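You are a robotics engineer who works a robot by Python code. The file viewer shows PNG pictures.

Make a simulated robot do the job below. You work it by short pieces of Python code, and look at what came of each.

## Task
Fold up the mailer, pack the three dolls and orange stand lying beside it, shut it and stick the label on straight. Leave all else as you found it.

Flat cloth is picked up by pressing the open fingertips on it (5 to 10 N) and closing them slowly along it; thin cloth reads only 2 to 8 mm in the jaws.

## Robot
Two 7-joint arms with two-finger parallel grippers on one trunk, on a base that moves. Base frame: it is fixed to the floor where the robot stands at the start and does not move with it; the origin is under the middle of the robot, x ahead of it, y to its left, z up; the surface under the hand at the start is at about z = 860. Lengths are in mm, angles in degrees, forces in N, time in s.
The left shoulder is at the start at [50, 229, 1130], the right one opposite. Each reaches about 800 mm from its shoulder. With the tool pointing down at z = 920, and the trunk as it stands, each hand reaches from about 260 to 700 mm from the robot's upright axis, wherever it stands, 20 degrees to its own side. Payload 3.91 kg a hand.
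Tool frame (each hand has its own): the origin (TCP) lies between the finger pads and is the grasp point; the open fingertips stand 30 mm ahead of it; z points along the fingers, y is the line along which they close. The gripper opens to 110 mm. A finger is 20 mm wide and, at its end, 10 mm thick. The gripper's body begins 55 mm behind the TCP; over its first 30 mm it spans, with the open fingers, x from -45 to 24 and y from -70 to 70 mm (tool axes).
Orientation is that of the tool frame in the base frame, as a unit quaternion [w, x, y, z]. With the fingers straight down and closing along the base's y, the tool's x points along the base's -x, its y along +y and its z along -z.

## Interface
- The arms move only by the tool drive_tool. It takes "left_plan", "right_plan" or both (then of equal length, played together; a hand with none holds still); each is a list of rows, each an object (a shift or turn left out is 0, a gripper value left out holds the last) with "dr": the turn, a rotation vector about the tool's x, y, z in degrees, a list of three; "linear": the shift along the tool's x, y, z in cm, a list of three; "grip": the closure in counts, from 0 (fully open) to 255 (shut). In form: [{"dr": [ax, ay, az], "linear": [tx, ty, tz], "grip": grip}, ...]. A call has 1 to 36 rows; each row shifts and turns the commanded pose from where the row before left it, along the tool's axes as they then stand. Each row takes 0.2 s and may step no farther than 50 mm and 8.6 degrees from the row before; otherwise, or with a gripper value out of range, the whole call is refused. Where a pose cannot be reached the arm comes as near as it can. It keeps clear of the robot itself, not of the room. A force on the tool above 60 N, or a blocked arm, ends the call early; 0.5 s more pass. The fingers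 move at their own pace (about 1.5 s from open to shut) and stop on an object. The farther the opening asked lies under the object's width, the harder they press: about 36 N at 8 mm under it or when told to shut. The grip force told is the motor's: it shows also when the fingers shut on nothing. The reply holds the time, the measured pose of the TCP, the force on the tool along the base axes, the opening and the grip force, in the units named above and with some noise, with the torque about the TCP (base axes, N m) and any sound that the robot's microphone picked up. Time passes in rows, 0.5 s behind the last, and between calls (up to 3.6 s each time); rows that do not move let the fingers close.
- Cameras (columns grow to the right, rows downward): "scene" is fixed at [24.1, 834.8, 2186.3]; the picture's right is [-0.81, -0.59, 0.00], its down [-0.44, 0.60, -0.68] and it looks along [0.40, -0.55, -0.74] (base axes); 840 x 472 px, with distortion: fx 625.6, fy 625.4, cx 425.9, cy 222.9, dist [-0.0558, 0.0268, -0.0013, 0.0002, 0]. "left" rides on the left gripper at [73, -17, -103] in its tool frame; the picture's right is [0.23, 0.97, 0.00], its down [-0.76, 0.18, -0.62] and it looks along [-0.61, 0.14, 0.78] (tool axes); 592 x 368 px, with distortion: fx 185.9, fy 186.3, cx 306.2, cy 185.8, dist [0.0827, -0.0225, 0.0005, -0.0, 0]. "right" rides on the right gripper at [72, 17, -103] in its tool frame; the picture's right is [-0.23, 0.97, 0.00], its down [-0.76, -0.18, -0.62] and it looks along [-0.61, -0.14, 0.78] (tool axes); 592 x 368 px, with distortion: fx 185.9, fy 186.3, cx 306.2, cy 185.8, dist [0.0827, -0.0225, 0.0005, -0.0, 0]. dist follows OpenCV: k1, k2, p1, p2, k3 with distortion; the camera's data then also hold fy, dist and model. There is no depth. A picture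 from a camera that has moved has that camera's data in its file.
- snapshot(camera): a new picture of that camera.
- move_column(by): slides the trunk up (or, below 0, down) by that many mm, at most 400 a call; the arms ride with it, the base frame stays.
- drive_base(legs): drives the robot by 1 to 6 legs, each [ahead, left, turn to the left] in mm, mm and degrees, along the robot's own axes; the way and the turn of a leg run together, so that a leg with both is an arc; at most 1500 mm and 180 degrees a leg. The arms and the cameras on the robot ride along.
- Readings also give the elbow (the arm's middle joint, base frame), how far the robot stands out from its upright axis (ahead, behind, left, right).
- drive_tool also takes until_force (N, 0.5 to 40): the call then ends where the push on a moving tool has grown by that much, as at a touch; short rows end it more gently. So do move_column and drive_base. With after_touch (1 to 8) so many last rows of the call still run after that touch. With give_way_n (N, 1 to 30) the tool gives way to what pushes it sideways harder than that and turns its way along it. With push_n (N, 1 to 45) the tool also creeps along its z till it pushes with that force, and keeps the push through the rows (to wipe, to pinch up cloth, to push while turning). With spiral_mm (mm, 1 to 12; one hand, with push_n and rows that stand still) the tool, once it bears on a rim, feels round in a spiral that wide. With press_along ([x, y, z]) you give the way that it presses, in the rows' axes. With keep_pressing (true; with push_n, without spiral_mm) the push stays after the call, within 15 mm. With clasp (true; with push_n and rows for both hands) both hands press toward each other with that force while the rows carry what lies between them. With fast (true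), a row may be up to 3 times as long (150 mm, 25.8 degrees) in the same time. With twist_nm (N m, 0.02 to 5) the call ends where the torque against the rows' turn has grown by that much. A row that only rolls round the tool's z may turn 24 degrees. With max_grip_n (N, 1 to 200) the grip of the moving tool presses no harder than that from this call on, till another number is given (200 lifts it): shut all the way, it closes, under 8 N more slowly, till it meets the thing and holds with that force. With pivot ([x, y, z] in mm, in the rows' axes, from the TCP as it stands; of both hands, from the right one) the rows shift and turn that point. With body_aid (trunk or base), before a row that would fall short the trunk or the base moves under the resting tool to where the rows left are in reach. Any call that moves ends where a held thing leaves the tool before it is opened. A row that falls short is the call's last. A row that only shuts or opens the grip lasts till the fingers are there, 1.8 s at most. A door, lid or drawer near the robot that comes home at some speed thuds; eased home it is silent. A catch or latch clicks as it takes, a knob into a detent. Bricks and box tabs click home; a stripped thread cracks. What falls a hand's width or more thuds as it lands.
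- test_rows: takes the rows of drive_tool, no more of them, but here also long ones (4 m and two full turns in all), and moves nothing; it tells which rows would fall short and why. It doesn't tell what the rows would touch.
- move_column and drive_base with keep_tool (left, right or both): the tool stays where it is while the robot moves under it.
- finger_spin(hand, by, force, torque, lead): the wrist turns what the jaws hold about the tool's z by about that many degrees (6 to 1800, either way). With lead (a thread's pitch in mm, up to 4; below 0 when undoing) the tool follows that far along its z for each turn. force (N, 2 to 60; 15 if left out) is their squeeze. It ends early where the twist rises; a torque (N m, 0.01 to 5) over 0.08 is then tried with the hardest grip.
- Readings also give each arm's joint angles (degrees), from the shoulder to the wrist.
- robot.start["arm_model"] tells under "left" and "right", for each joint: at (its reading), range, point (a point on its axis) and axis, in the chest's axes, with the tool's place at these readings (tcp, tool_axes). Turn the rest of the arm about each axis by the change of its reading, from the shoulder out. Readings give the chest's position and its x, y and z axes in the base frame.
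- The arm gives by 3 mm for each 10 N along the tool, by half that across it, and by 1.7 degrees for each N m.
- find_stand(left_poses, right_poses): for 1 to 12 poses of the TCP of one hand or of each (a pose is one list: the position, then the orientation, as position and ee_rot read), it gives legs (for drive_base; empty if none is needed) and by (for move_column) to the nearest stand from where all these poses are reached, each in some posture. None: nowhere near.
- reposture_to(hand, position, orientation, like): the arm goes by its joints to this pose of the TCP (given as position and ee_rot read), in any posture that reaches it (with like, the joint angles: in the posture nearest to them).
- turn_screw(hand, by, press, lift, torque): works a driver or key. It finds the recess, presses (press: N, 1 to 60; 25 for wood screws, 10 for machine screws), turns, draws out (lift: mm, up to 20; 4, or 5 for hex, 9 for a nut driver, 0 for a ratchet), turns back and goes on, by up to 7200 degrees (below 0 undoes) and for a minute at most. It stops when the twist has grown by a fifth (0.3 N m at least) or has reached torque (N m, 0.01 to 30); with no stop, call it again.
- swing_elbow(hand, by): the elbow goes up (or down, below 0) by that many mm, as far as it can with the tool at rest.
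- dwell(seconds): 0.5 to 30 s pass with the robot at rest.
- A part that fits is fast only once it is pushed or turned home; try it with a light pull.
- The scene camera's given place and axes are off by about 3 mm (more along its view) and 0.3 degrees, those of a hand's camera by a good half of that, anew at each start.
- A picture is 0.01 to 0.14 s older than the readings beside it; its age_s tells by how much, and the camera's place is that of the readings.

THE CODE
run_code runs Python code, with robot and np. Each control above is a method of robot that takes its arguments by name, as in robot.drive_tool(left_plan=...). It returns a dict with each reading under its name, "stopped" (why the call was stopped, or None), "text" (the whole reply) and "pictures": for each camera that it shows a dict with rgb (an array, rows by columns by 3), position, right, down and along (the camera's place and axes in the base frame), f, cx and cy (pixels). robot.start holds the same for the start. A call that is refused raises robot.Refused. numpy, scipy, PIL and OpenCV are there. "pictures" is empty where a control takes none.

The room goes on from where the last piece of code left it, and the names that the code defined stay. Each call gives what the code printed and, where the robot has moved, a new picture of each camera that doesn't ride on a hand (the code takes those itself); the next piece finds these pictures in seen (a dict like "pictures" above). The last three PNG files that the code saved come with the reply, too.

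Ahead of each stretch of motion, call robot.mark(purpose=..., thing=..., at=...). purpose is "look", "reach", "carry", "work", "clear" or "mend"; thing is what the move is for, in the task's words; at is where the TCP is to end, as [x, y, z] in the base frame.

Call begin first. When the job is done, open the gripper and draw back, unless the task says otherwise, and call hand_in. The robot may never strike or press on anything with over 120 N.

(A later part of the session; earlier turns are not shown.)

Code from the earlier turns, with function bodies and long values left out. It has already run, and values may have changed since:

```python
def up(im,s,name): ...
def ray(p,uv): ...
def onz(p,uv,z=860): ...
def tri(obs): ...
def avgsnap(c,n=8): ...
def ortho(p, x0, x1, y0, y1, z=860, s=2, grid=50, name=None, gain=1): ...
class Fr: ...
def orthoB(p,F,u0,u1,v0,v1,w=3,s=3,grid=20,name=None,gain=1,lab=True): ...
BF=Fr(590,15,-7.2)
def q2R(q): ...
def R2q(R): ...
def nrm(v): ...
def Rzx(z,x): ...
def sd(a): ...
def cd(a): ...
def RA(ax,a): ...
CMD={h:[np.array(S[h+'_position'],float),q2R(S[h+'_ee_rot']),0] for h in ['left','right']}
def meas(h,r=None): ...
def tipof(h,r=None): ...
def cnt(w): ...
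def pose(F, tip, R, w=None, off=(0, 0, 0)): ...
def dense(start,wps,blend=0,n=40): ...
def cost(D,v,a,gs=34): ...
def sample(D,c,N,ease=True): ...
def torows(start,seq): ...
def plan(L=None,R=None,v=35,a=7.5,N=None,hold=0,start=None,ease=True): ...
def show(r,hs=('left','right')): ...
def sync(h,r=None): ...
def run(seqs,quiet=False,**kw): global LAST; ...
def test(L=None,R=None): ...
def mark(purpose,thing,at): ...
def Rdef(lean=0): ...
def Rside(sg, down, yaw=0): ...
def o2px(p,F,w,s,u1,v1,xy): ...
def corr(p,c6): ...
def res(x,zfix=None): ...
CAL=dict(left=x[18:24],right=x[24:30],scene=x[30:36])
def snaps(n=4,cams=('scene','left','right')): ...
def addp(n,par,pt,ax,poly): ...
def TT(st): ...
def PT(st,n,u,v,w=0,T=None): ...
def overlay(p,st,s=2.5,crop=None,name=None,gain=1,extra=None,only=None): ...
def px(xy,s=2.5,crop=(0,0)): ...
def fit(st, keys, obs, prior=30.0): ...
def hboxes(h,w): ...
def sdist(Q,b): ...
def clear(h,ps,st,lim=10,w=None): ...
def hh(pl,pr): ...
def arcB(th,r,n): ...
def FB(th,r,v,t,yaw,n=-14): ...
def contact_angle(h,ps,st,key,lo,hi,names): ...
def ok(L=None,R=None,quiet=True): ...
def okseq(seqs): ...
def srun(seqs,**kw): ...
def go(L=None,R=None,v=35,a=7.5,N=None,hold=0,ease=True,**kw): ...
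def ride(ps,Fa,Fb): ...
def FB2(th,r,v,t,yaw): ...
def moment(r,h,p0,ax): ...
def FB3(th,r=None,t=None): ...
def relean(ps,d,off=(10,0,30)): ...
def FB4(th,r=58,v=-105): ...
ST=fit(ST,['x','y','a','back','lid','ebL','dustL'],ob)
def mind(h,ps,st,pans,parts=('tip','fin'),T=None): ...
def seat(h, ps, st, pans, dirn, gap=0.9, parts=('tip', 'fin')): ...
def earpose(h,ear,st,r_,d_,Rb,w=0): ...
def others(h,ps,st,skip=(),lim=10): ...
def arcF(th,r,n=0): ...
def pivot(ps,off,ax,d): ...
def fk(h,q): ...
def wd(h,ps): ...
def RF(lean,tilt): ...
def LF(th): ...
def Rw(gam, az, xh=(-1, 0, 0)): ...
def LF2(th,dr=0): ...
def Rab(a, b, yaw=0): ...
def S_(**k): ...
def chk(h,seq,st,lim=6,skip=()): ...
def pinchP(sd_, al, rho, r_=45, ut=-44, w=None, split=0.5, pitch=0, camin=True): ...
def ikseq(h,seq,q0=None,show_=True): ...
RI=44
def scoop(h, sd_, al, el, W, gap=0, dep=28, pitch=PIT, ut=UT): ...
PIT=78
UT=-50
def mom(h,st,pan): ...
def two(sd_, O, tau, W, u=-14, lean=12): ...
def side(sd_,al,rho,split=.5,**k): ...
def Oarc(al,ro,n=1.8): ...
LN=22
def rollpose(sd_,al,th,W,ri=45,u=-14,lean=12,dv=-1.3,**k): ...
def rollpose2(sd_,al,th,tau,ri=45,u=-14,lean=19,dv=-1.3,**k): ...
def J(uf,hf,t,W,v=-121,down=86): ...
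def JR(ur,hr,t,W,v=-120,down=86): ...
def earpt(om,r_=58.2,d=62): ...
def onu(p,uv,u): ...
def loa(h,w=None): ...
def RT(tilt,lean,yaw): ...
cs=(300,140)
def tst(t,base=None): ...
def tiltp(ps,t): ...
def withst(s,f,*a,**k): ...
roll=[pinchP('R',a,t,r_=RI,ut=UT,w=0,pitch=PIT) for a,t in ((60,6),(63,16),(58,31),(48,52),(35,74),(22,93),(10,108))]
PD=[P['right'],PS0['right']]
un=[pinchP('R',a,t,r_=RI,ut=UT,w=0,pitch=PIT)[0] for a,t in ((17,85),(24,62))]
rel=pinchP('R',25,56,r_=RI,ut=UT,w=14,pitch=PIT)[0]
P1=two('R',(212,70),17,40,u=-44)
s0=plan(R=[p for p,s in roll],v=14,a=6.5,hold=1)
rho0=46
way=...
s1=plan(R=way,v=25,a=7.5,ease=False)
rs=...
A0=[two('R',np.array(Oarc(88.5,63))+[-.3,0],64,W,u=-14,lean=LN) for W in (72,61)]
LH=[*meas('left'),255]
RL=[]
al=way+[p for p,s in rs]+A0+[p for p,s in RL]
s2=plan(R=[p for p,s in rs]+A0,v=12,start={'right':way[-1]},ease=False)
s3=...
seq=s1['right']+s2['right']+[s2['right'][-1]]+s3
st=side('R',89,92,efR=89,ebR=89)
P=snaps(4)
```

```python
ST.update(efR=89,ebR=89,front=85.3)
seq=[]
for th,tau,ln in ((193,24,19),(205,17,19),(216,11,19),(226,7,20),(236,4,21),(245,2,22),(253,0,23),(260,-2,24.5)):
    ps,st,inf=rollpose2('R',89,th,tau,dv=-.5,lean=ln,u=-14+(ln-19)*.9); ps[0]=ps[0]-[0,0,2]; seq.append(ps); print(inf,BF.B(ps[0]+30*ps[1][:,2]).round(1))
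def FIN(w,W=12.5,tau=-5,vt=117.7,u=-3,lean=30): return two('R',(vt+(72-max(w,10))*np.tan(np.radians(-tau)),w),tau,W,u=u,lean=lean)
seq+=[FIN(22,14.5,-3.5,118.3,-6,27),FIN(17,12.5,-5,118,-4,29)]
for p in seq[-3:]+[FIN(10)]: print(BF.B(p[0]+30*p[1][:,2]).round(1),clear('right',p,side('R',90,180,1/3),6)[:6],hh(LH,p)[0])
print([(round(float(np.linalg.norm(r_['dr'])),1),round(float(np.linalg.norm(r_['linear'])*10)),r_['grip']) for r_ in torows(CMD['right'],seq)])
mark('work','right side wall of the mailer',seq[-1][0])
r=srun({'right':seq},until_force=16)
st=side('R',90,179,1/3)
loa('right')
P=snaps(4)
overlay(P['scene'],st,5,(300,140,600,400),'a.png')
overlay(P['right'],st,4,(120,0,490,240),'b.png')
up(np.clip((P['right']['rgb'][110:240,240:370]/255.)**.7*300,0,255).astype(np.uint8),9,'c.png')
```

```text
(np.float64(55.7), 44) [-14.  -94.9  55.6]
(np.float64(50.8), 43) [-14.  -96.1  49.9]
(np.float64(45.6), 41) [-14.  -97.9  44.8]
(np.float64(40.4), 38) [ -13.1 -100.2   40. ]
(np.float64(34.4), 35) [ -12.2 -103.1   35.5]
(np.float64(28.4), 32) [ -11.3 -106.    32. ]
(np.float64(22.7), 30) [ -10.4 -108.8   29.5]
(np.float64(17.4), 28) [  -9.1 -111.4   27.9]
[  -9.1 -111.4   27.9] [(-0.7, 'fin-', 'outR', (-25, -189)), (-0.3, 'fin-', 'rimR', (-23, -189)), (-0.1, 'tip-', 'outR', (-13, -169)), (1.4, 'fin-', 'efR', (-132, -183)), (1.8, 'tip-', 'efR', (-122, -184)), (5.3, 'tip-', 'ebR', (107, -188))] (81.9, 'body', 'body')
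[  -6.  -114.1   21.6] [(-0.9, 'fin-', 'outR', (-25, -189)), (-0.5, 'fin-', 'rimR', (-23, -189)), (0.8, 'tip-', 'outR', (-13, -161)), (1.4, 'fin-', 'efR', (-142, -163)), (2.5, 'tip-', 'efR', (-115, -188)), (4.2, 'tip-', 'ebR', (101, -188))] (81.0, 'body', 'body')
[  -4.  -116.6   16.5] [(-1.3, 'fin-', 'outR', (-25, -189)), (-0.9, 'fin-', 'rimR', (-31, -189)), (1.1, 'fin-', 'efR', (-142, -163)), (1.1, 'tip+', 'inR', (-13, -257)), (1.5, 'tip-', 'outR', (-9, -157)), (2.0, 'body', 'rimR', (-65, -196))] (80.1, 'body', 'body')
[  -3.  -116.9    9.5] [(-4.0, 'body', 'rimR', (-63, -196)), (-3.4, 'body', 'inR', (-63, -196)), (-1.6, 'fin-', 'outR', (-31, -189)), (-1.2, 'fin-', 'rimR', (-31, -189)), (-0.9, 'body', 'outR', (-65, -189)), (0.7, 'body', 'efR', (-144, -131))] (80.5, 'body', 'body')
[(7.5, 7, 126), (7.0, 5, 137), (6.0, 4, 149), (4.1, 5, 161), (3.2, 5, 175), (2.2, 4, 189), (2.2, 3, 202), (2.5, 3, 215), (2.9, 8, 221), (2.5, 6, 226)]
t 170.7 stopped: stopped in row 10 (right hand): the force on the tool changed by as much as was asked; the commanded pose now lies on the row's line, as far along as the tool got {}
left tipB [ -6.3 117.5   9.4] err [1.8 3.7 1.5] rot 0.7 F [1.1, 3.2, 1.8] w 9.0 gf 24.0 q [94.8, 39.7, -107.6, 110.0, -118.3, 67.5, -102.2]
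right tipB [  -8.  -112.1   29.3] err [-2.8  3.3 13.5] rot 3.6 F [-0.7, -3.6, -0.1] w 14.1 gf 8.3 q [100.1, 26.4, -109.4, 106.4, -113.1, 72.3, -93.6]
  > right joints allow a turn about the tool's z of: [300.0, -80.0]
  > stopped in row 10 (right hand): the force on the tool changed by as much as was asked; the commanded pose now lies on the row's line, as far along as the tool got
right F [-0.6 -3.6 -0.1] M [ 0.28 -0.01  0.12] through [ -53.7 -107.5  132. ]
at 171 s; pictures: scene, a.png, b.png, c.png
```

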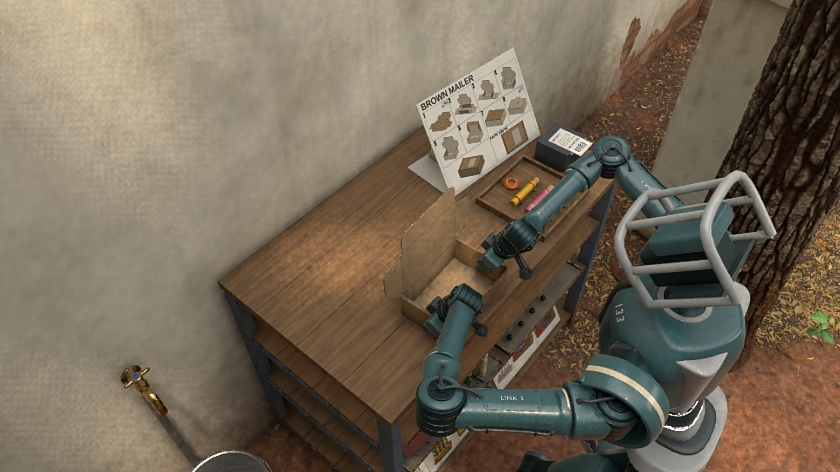

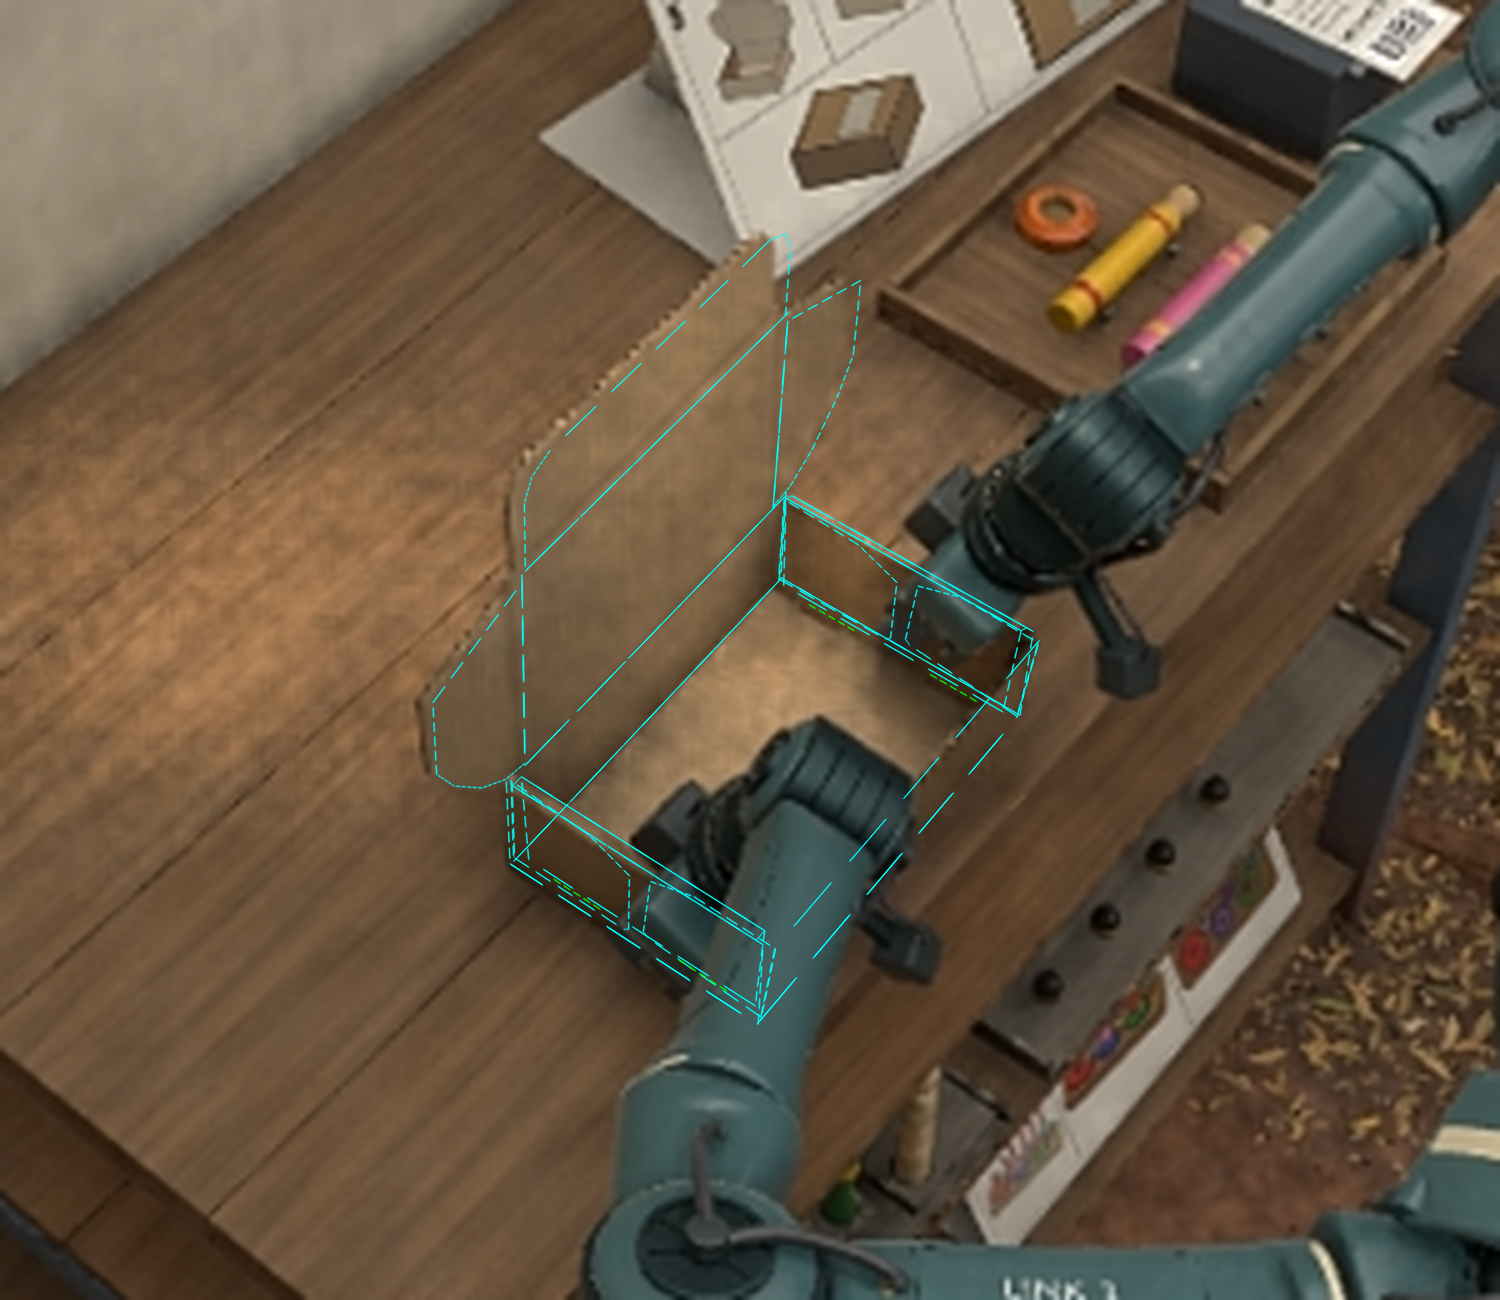

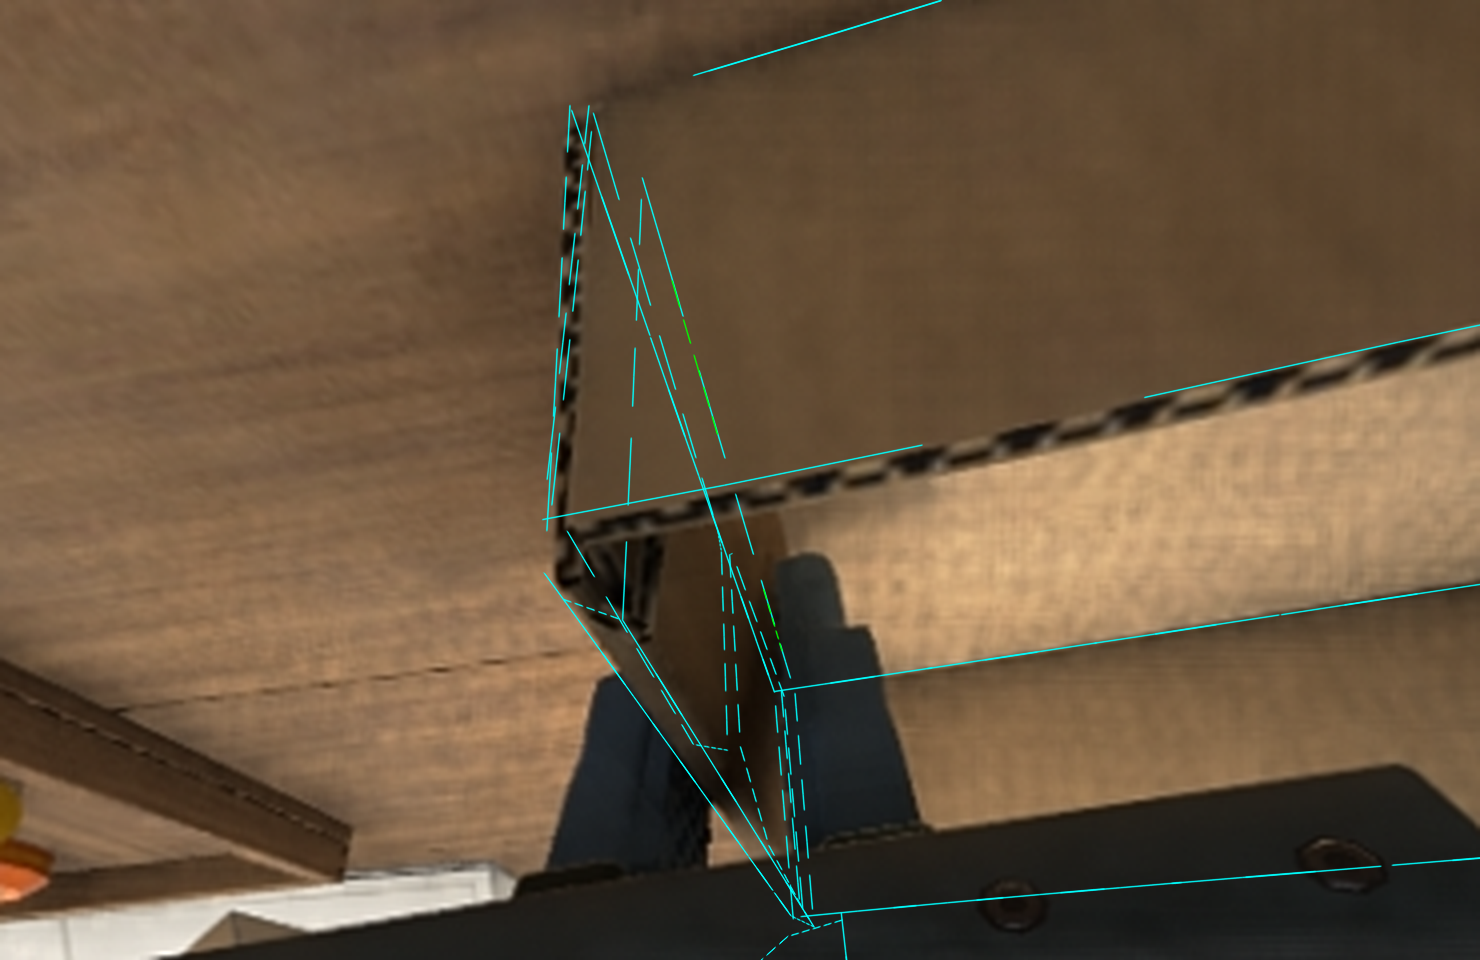

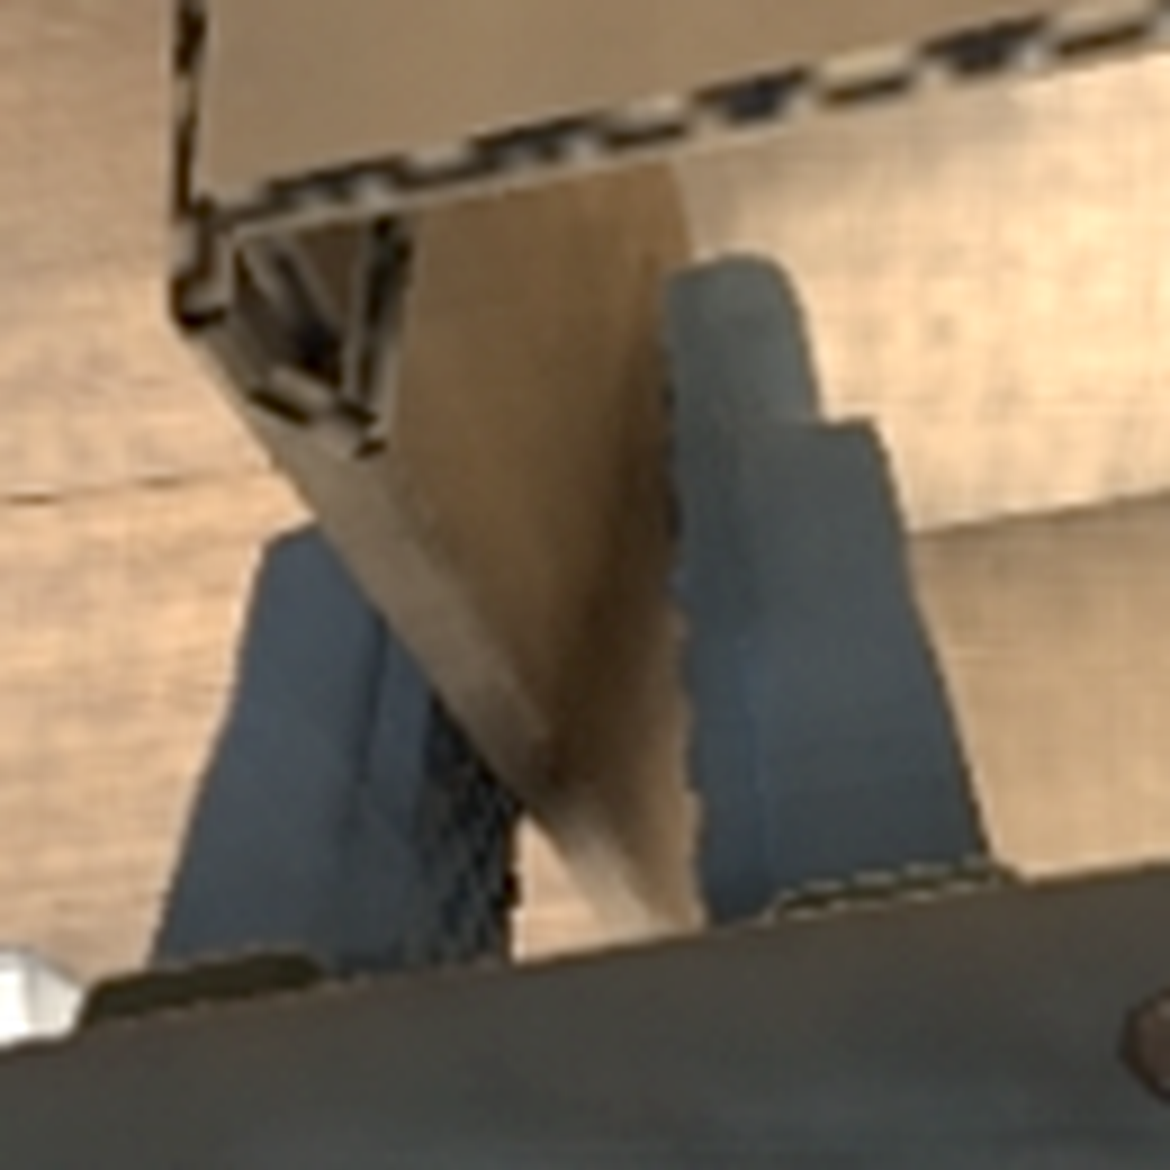

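```python
p,R_=meas('right'); Rb=BF.R.T@R_; print(Rb.round(3),'tilt',np.degrees(np.arcsin(Rb[2,1])),'lean',np.degrees(np.arcsin(Rb[0,2])))
print((BF.R.T@seq[-1][1]).round(3),(BF.R.T@seq[-2][1]).round(3))
Rr=P['right']; Sx=P['scene']
obs=[(Rr,'outR',-77.5,-189.5,px((566,580),4,(120,0))),(Rr,'outR',-77.5,-118.3,px((576,112),4,(120,0))),(Rr,'inR',-73.5,-196.3,px((640,628),4,(120,0))),
(Sx,'dustL',269,170,px((419,700),5,cs)),(Sx,'dustL',213,170,px((424,766),5,cs)),(Sx,'dustR',269,-170,px((848,272),5,cs))]
s_=fit(dict(st),['x','y','a','outR','rimR','back'],obs,prior=10)
print(BF.B(tipof('left')), np.degrees(np.arcsin((BF.R.T@meas('left')[1])[2,1])))
overlay(P['left'],s_,2.5,name='b.png')
```

```text
[[-0.9  -0.01  0.45]
 [-0.02  1.   -0.04]
 [-0.44 -0.04 -0.9 ]] tilt -2.5148938289041283 lean 26.405830224292895
[[-0.88 -0.    0.48]
 [-0.04  1.   -0.08]
 [-0.48 -0.09 -0.87]] [[-0.89 -0.    0.45]
 [-0.03  1.   -0.05]
 [-0.45 -0.06 -0.89]]
{'x': 522.4, 'y': 29.0, 'a': -1.1, 'outR': 90.8, 'rimR': 55.3, 'back': 88.5} res [-0.1 -0.7  0.2  0.6 -0.  -0.2 -0.1 -1.1  0.4  0.5 -0.1  0.4]
[ -6.28 117.53   9.45] 0.09850955751099863
at 171 s; pictures: b.png
```

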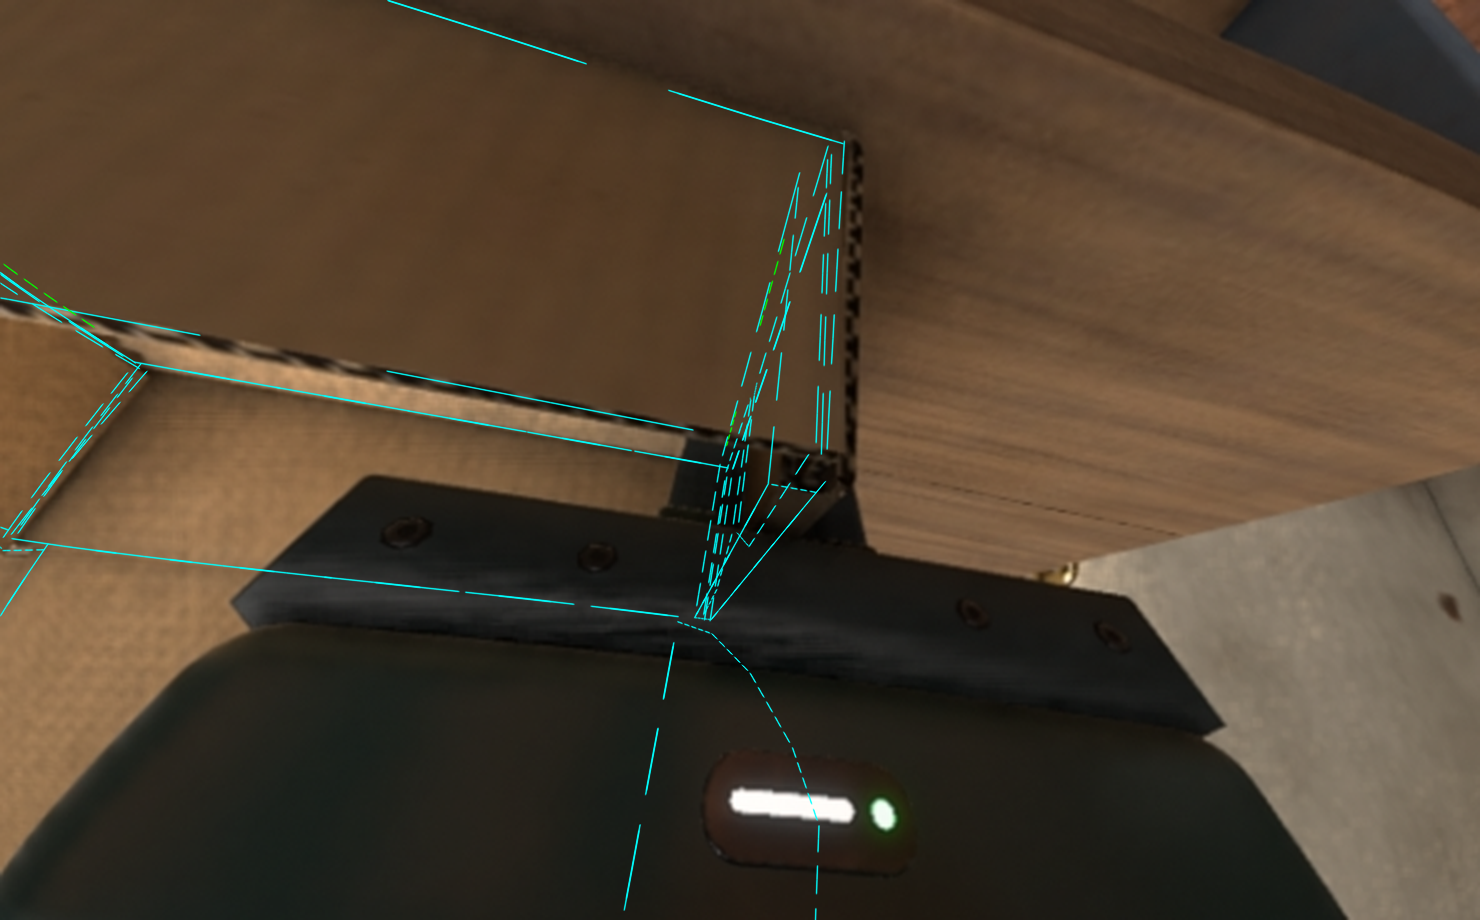

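```python
ST.update(x=522.4,y=29.0,a=-1.1,back=88.5,outR=90,rimR=55,inR=120); BF.set(ST['x'],ST['y'],ST['a'],862)
sq=[FIN(26,17,-3,118.6,-7,27),FIN(20,18,-4,118.6,-5,28.3),FIN(14,18,-5,118.6,-3.5,29.5),FIN(10,17.5,-5,118.6,-3,30),FIN(10,14,-5,118.6),FIN(11,11,-5,118.6),FIN(11,11,-5,118.6)]
print([(round(float(np.linalg.norm(r_['dr'])),1),round(float(np.linalg.norm(r_['linear'])*10)),r_['grip']) for r_ in torows(CMD['right'],sq)])
mark('work','right side wall of the mailer',sq[-1][0])
r=srun({'right':sq})
loa('right',73)
p,R_=meas('right'); Rb=BF.R.T@R_; print('tilt',np.degrees(np.arcsin(Rb[2,1])),'lean',np.degrees(np.arcsin(Rb[0,2])))
P=snaps(4,('right','scene'))
overlay(P['right'],ST,4,(120,0,490,240),'b.png')
up(np.clip((P['right']['rgb'][110:240,240:370]/255.)**.7*300,0,255).astype(np.uint8),9,'c.png')
```

```text
[(0.8, 4, 216), (1.6, 7, 213), (1.6, 7, 213), (0.5, 4, 214), (0.0, 2, 223), (0.0, 2, 230), (0.0, 0, 230)]
t 172.3 stopped: None {}
left tipB [ -7.7 117.4   9.4] err [1.5 3.8 1.5] rot 0.5 F [0.6, 2.7, 2.2] w 9.0 gf 24.4 q [94.8, 39.3, -107.7, 109.9, -118.4, 68.1, -101.8]
right tipB [  -1.6 -115.1   16.2] err [1.2 3.  5.6] rot 0.9 F [-0.4, -2.7, 6.6] w 13.0 gf 13.0 q [98.9, 25.2, -112.1, 106.7, -119.9, 72.1, -90.3]
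  > right joints allow a turn about the tool's z of: [300.0, -90.0]
right F [-0.3 -2.7  6.6] M [0.62 0.26 0.28] through [-65.6 -31.7  73. ]
tilt -4.603964391287157 lean 30.585195548318545
at 173 s; pictures: scene, b.png, c.png
```

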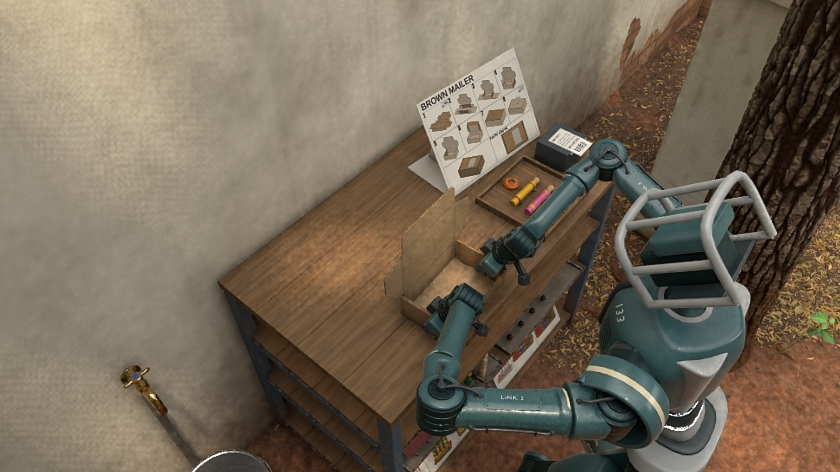

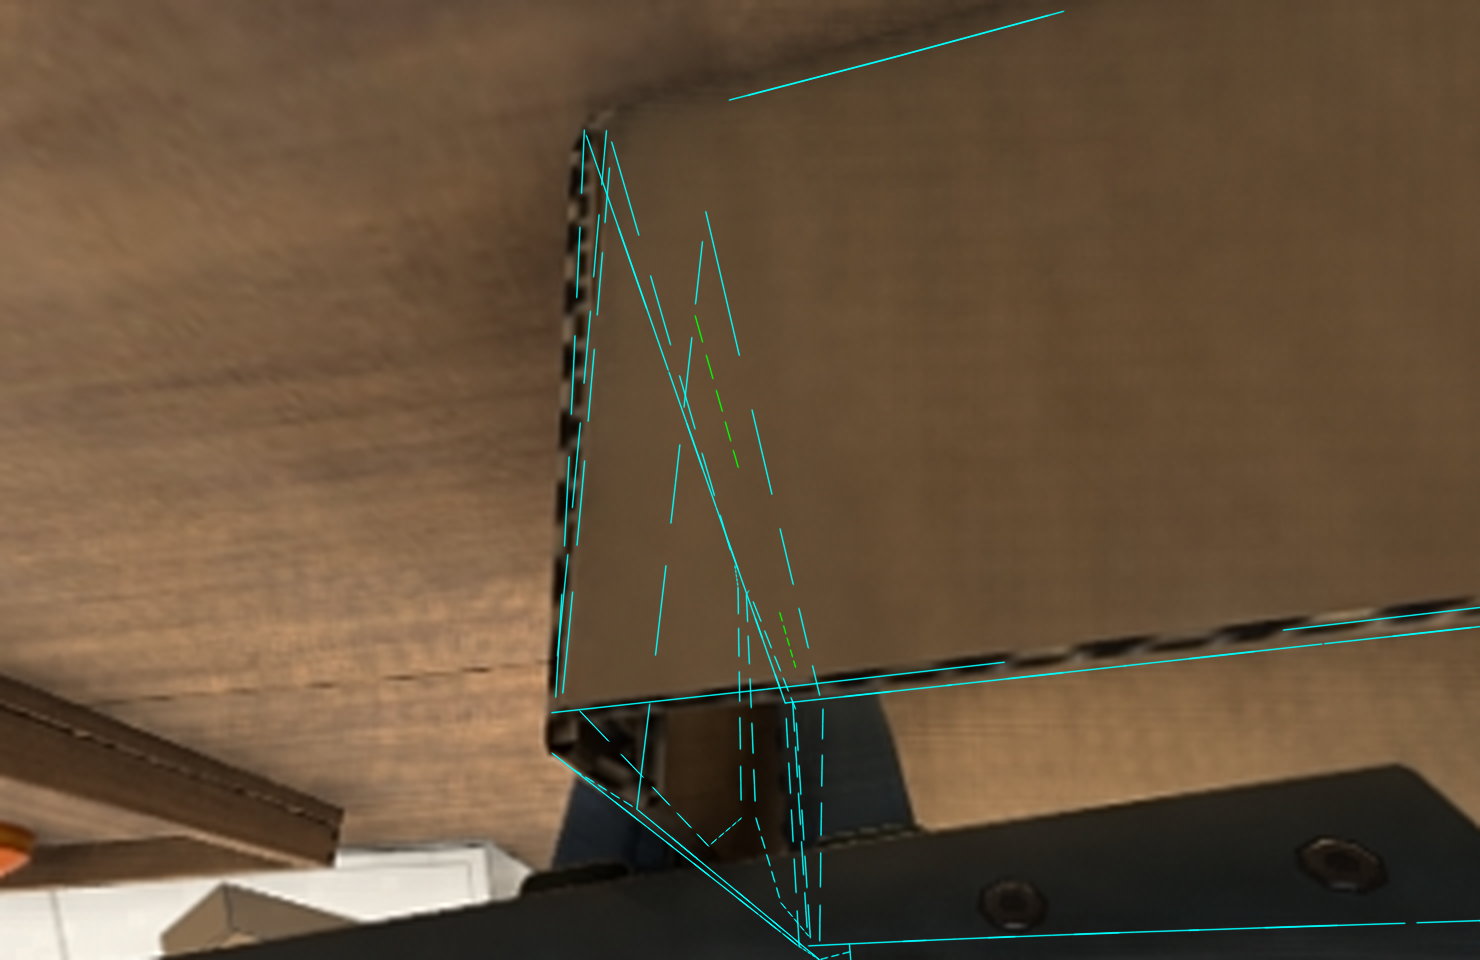

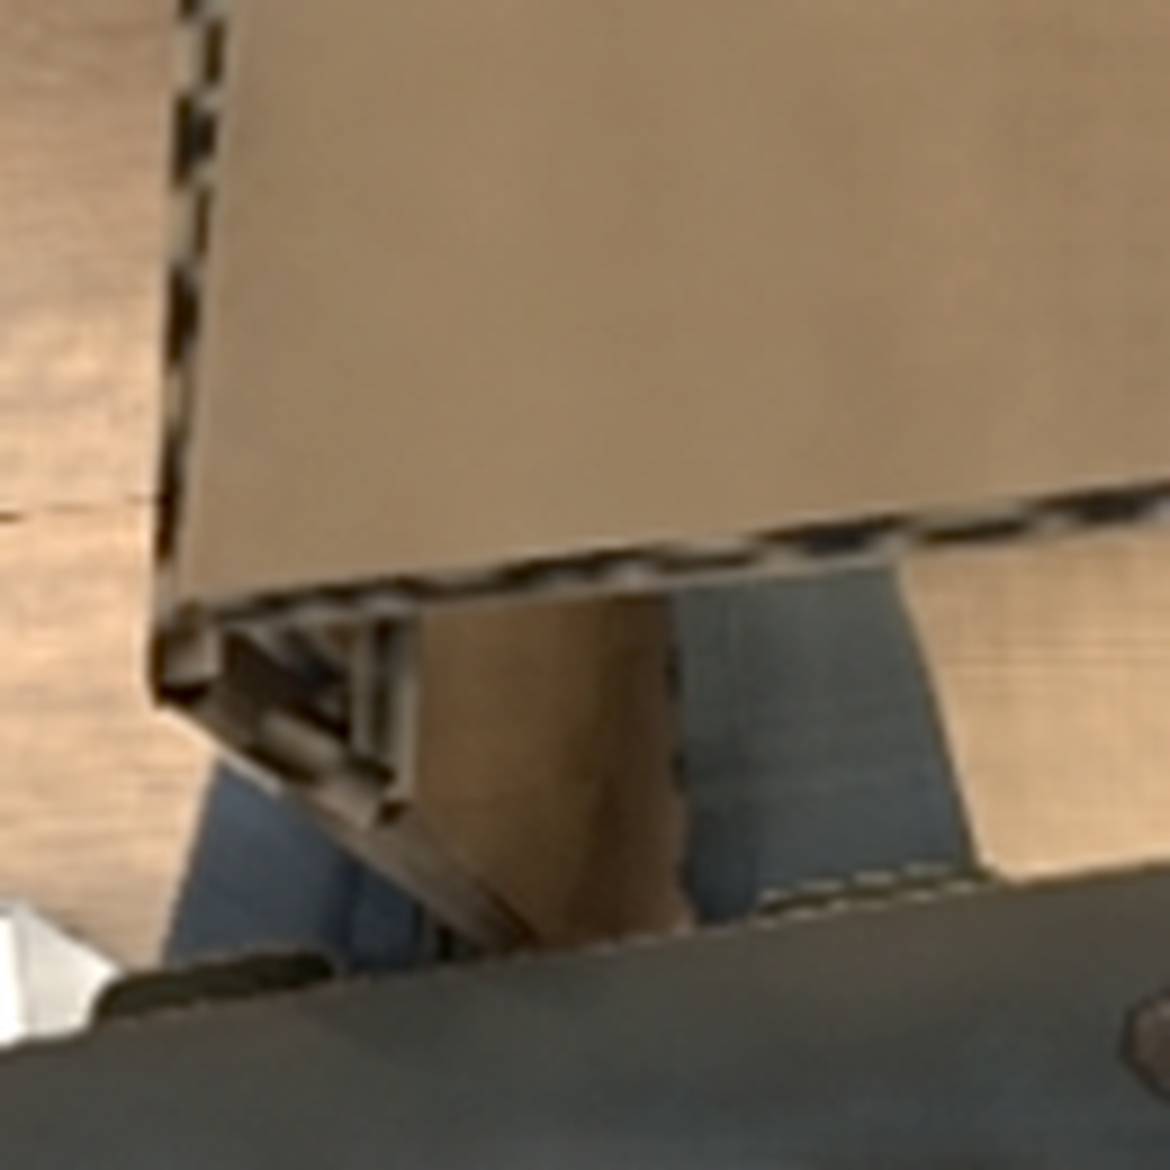

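```python
c=CMD['right']
sq=[[c[0]-[0,0,z],c[1],c[2]] for z in (4,8,12,15,18,21,23,25)]
mark('work','right side wall of the mailer',meas('right')[0]-[0,0,4])
r=srun({'right':sq},until_force=36)
loa('right',73)
p,R_=meas('right'); Rb=BF.R.T@R_; print('tilt',np.degrees(np.arcsin(Rb[2,1])),'lean',np.degrees(np.arcsin(Rb[0,2])))
P=snaps(4,('right','scene'))
overlay(P['right'],ST,4,(120,0,490,240),'b.png')
up(np.clip((P['right']['rgb'][110:240,240:370]/255.)**.7*300,0,255).astype(np.uint8),9,'c.png')
```

```text
t 174.6 stopped: None {'heard': 'click, click'}
left tipB [ -9.3 115.8   8.2] err [-0.2  2.2  0.3] rot 0.6 F [2.6, 3.8, 0.2] w 9.0 gf 24.5 q [94.7, 39.2, -107.7, 109.6, -118.4, 68.0, -101.8]
right tipB [  -2.8 -114.4    8.6] err [ 0.4  3.5 23.2] rot 1.1 F [-2.2, -7.6, 38.7] w 13.1 gf 12.2 q [97.6, 25.1, -112.2, 105.6, -119.8, 71.1, -90.9]
  > right joints allow a turn about the tool's z of: [300.0, -100.0]
  > heard: click, click
right F [-2.1 -7.6 38.7] M [0.77 1.22 0.32] through [ -51.5 -100.4   73. ]
tilt -4.107517643319019 lean 29.63044893680112
at 175 s; pictures: scene, b.png, c.png
```

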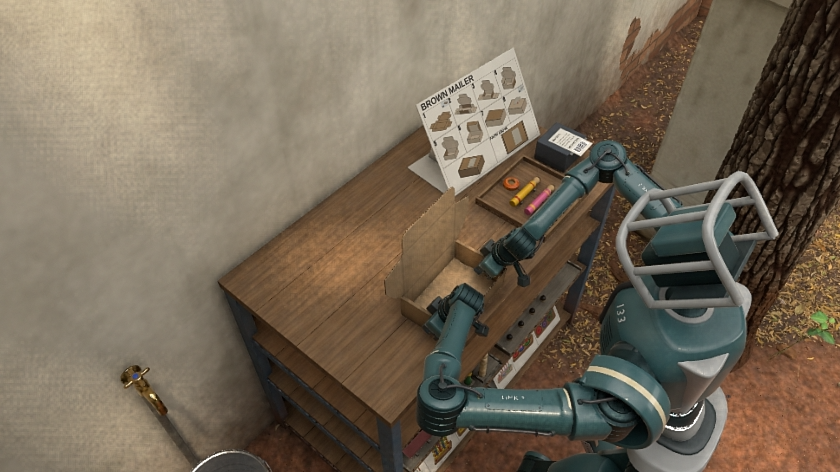

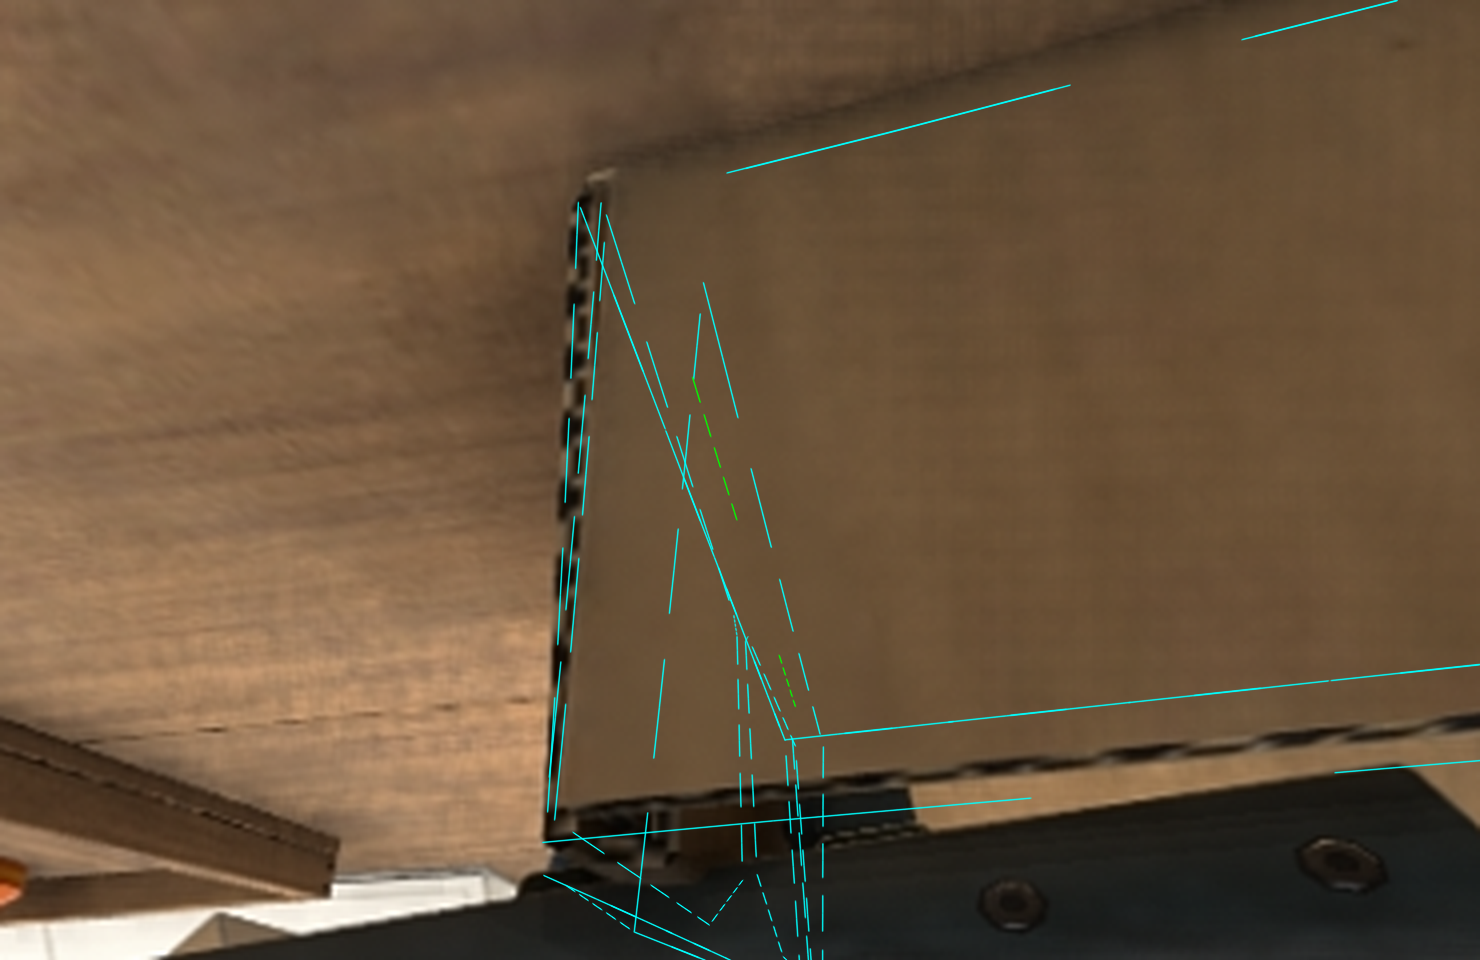

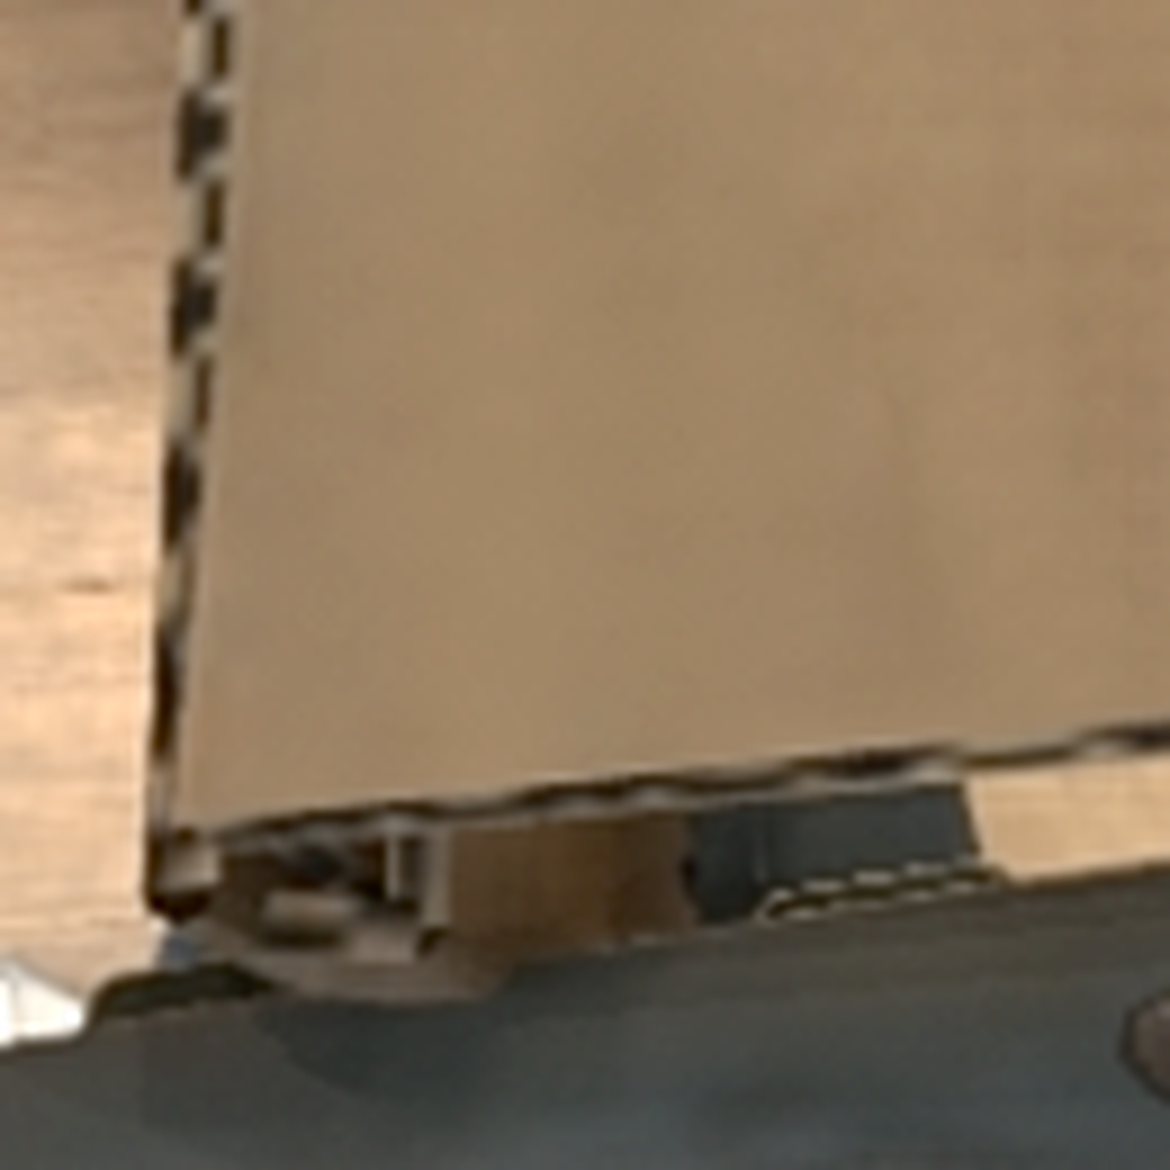

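```python
ST.update(rimR=90,inR=90,outR=90,efR=90,ebR=90)
Sx=snaps(10,('scene',))['scene']; SX1=Sx
up(Sx['rgb'][150:250,470:600],10,'a.png')
up(PD[-1]['rgb'][90:330,0:250],5,'b.png')
st0=robot.start['pictures']; print(st0.keys())
ortho(corr(dict(st0['scene']),CAL['scene']) if 'dist' in st0['scene'] else Sx,400,720,-800,-260,z=885,s=2.5,name='c.png',gain=1.2);
```

```text
dict_keys(['scene', 'right', 'left'])
at 175 s; pictures: a.png, b.png, c.png
```

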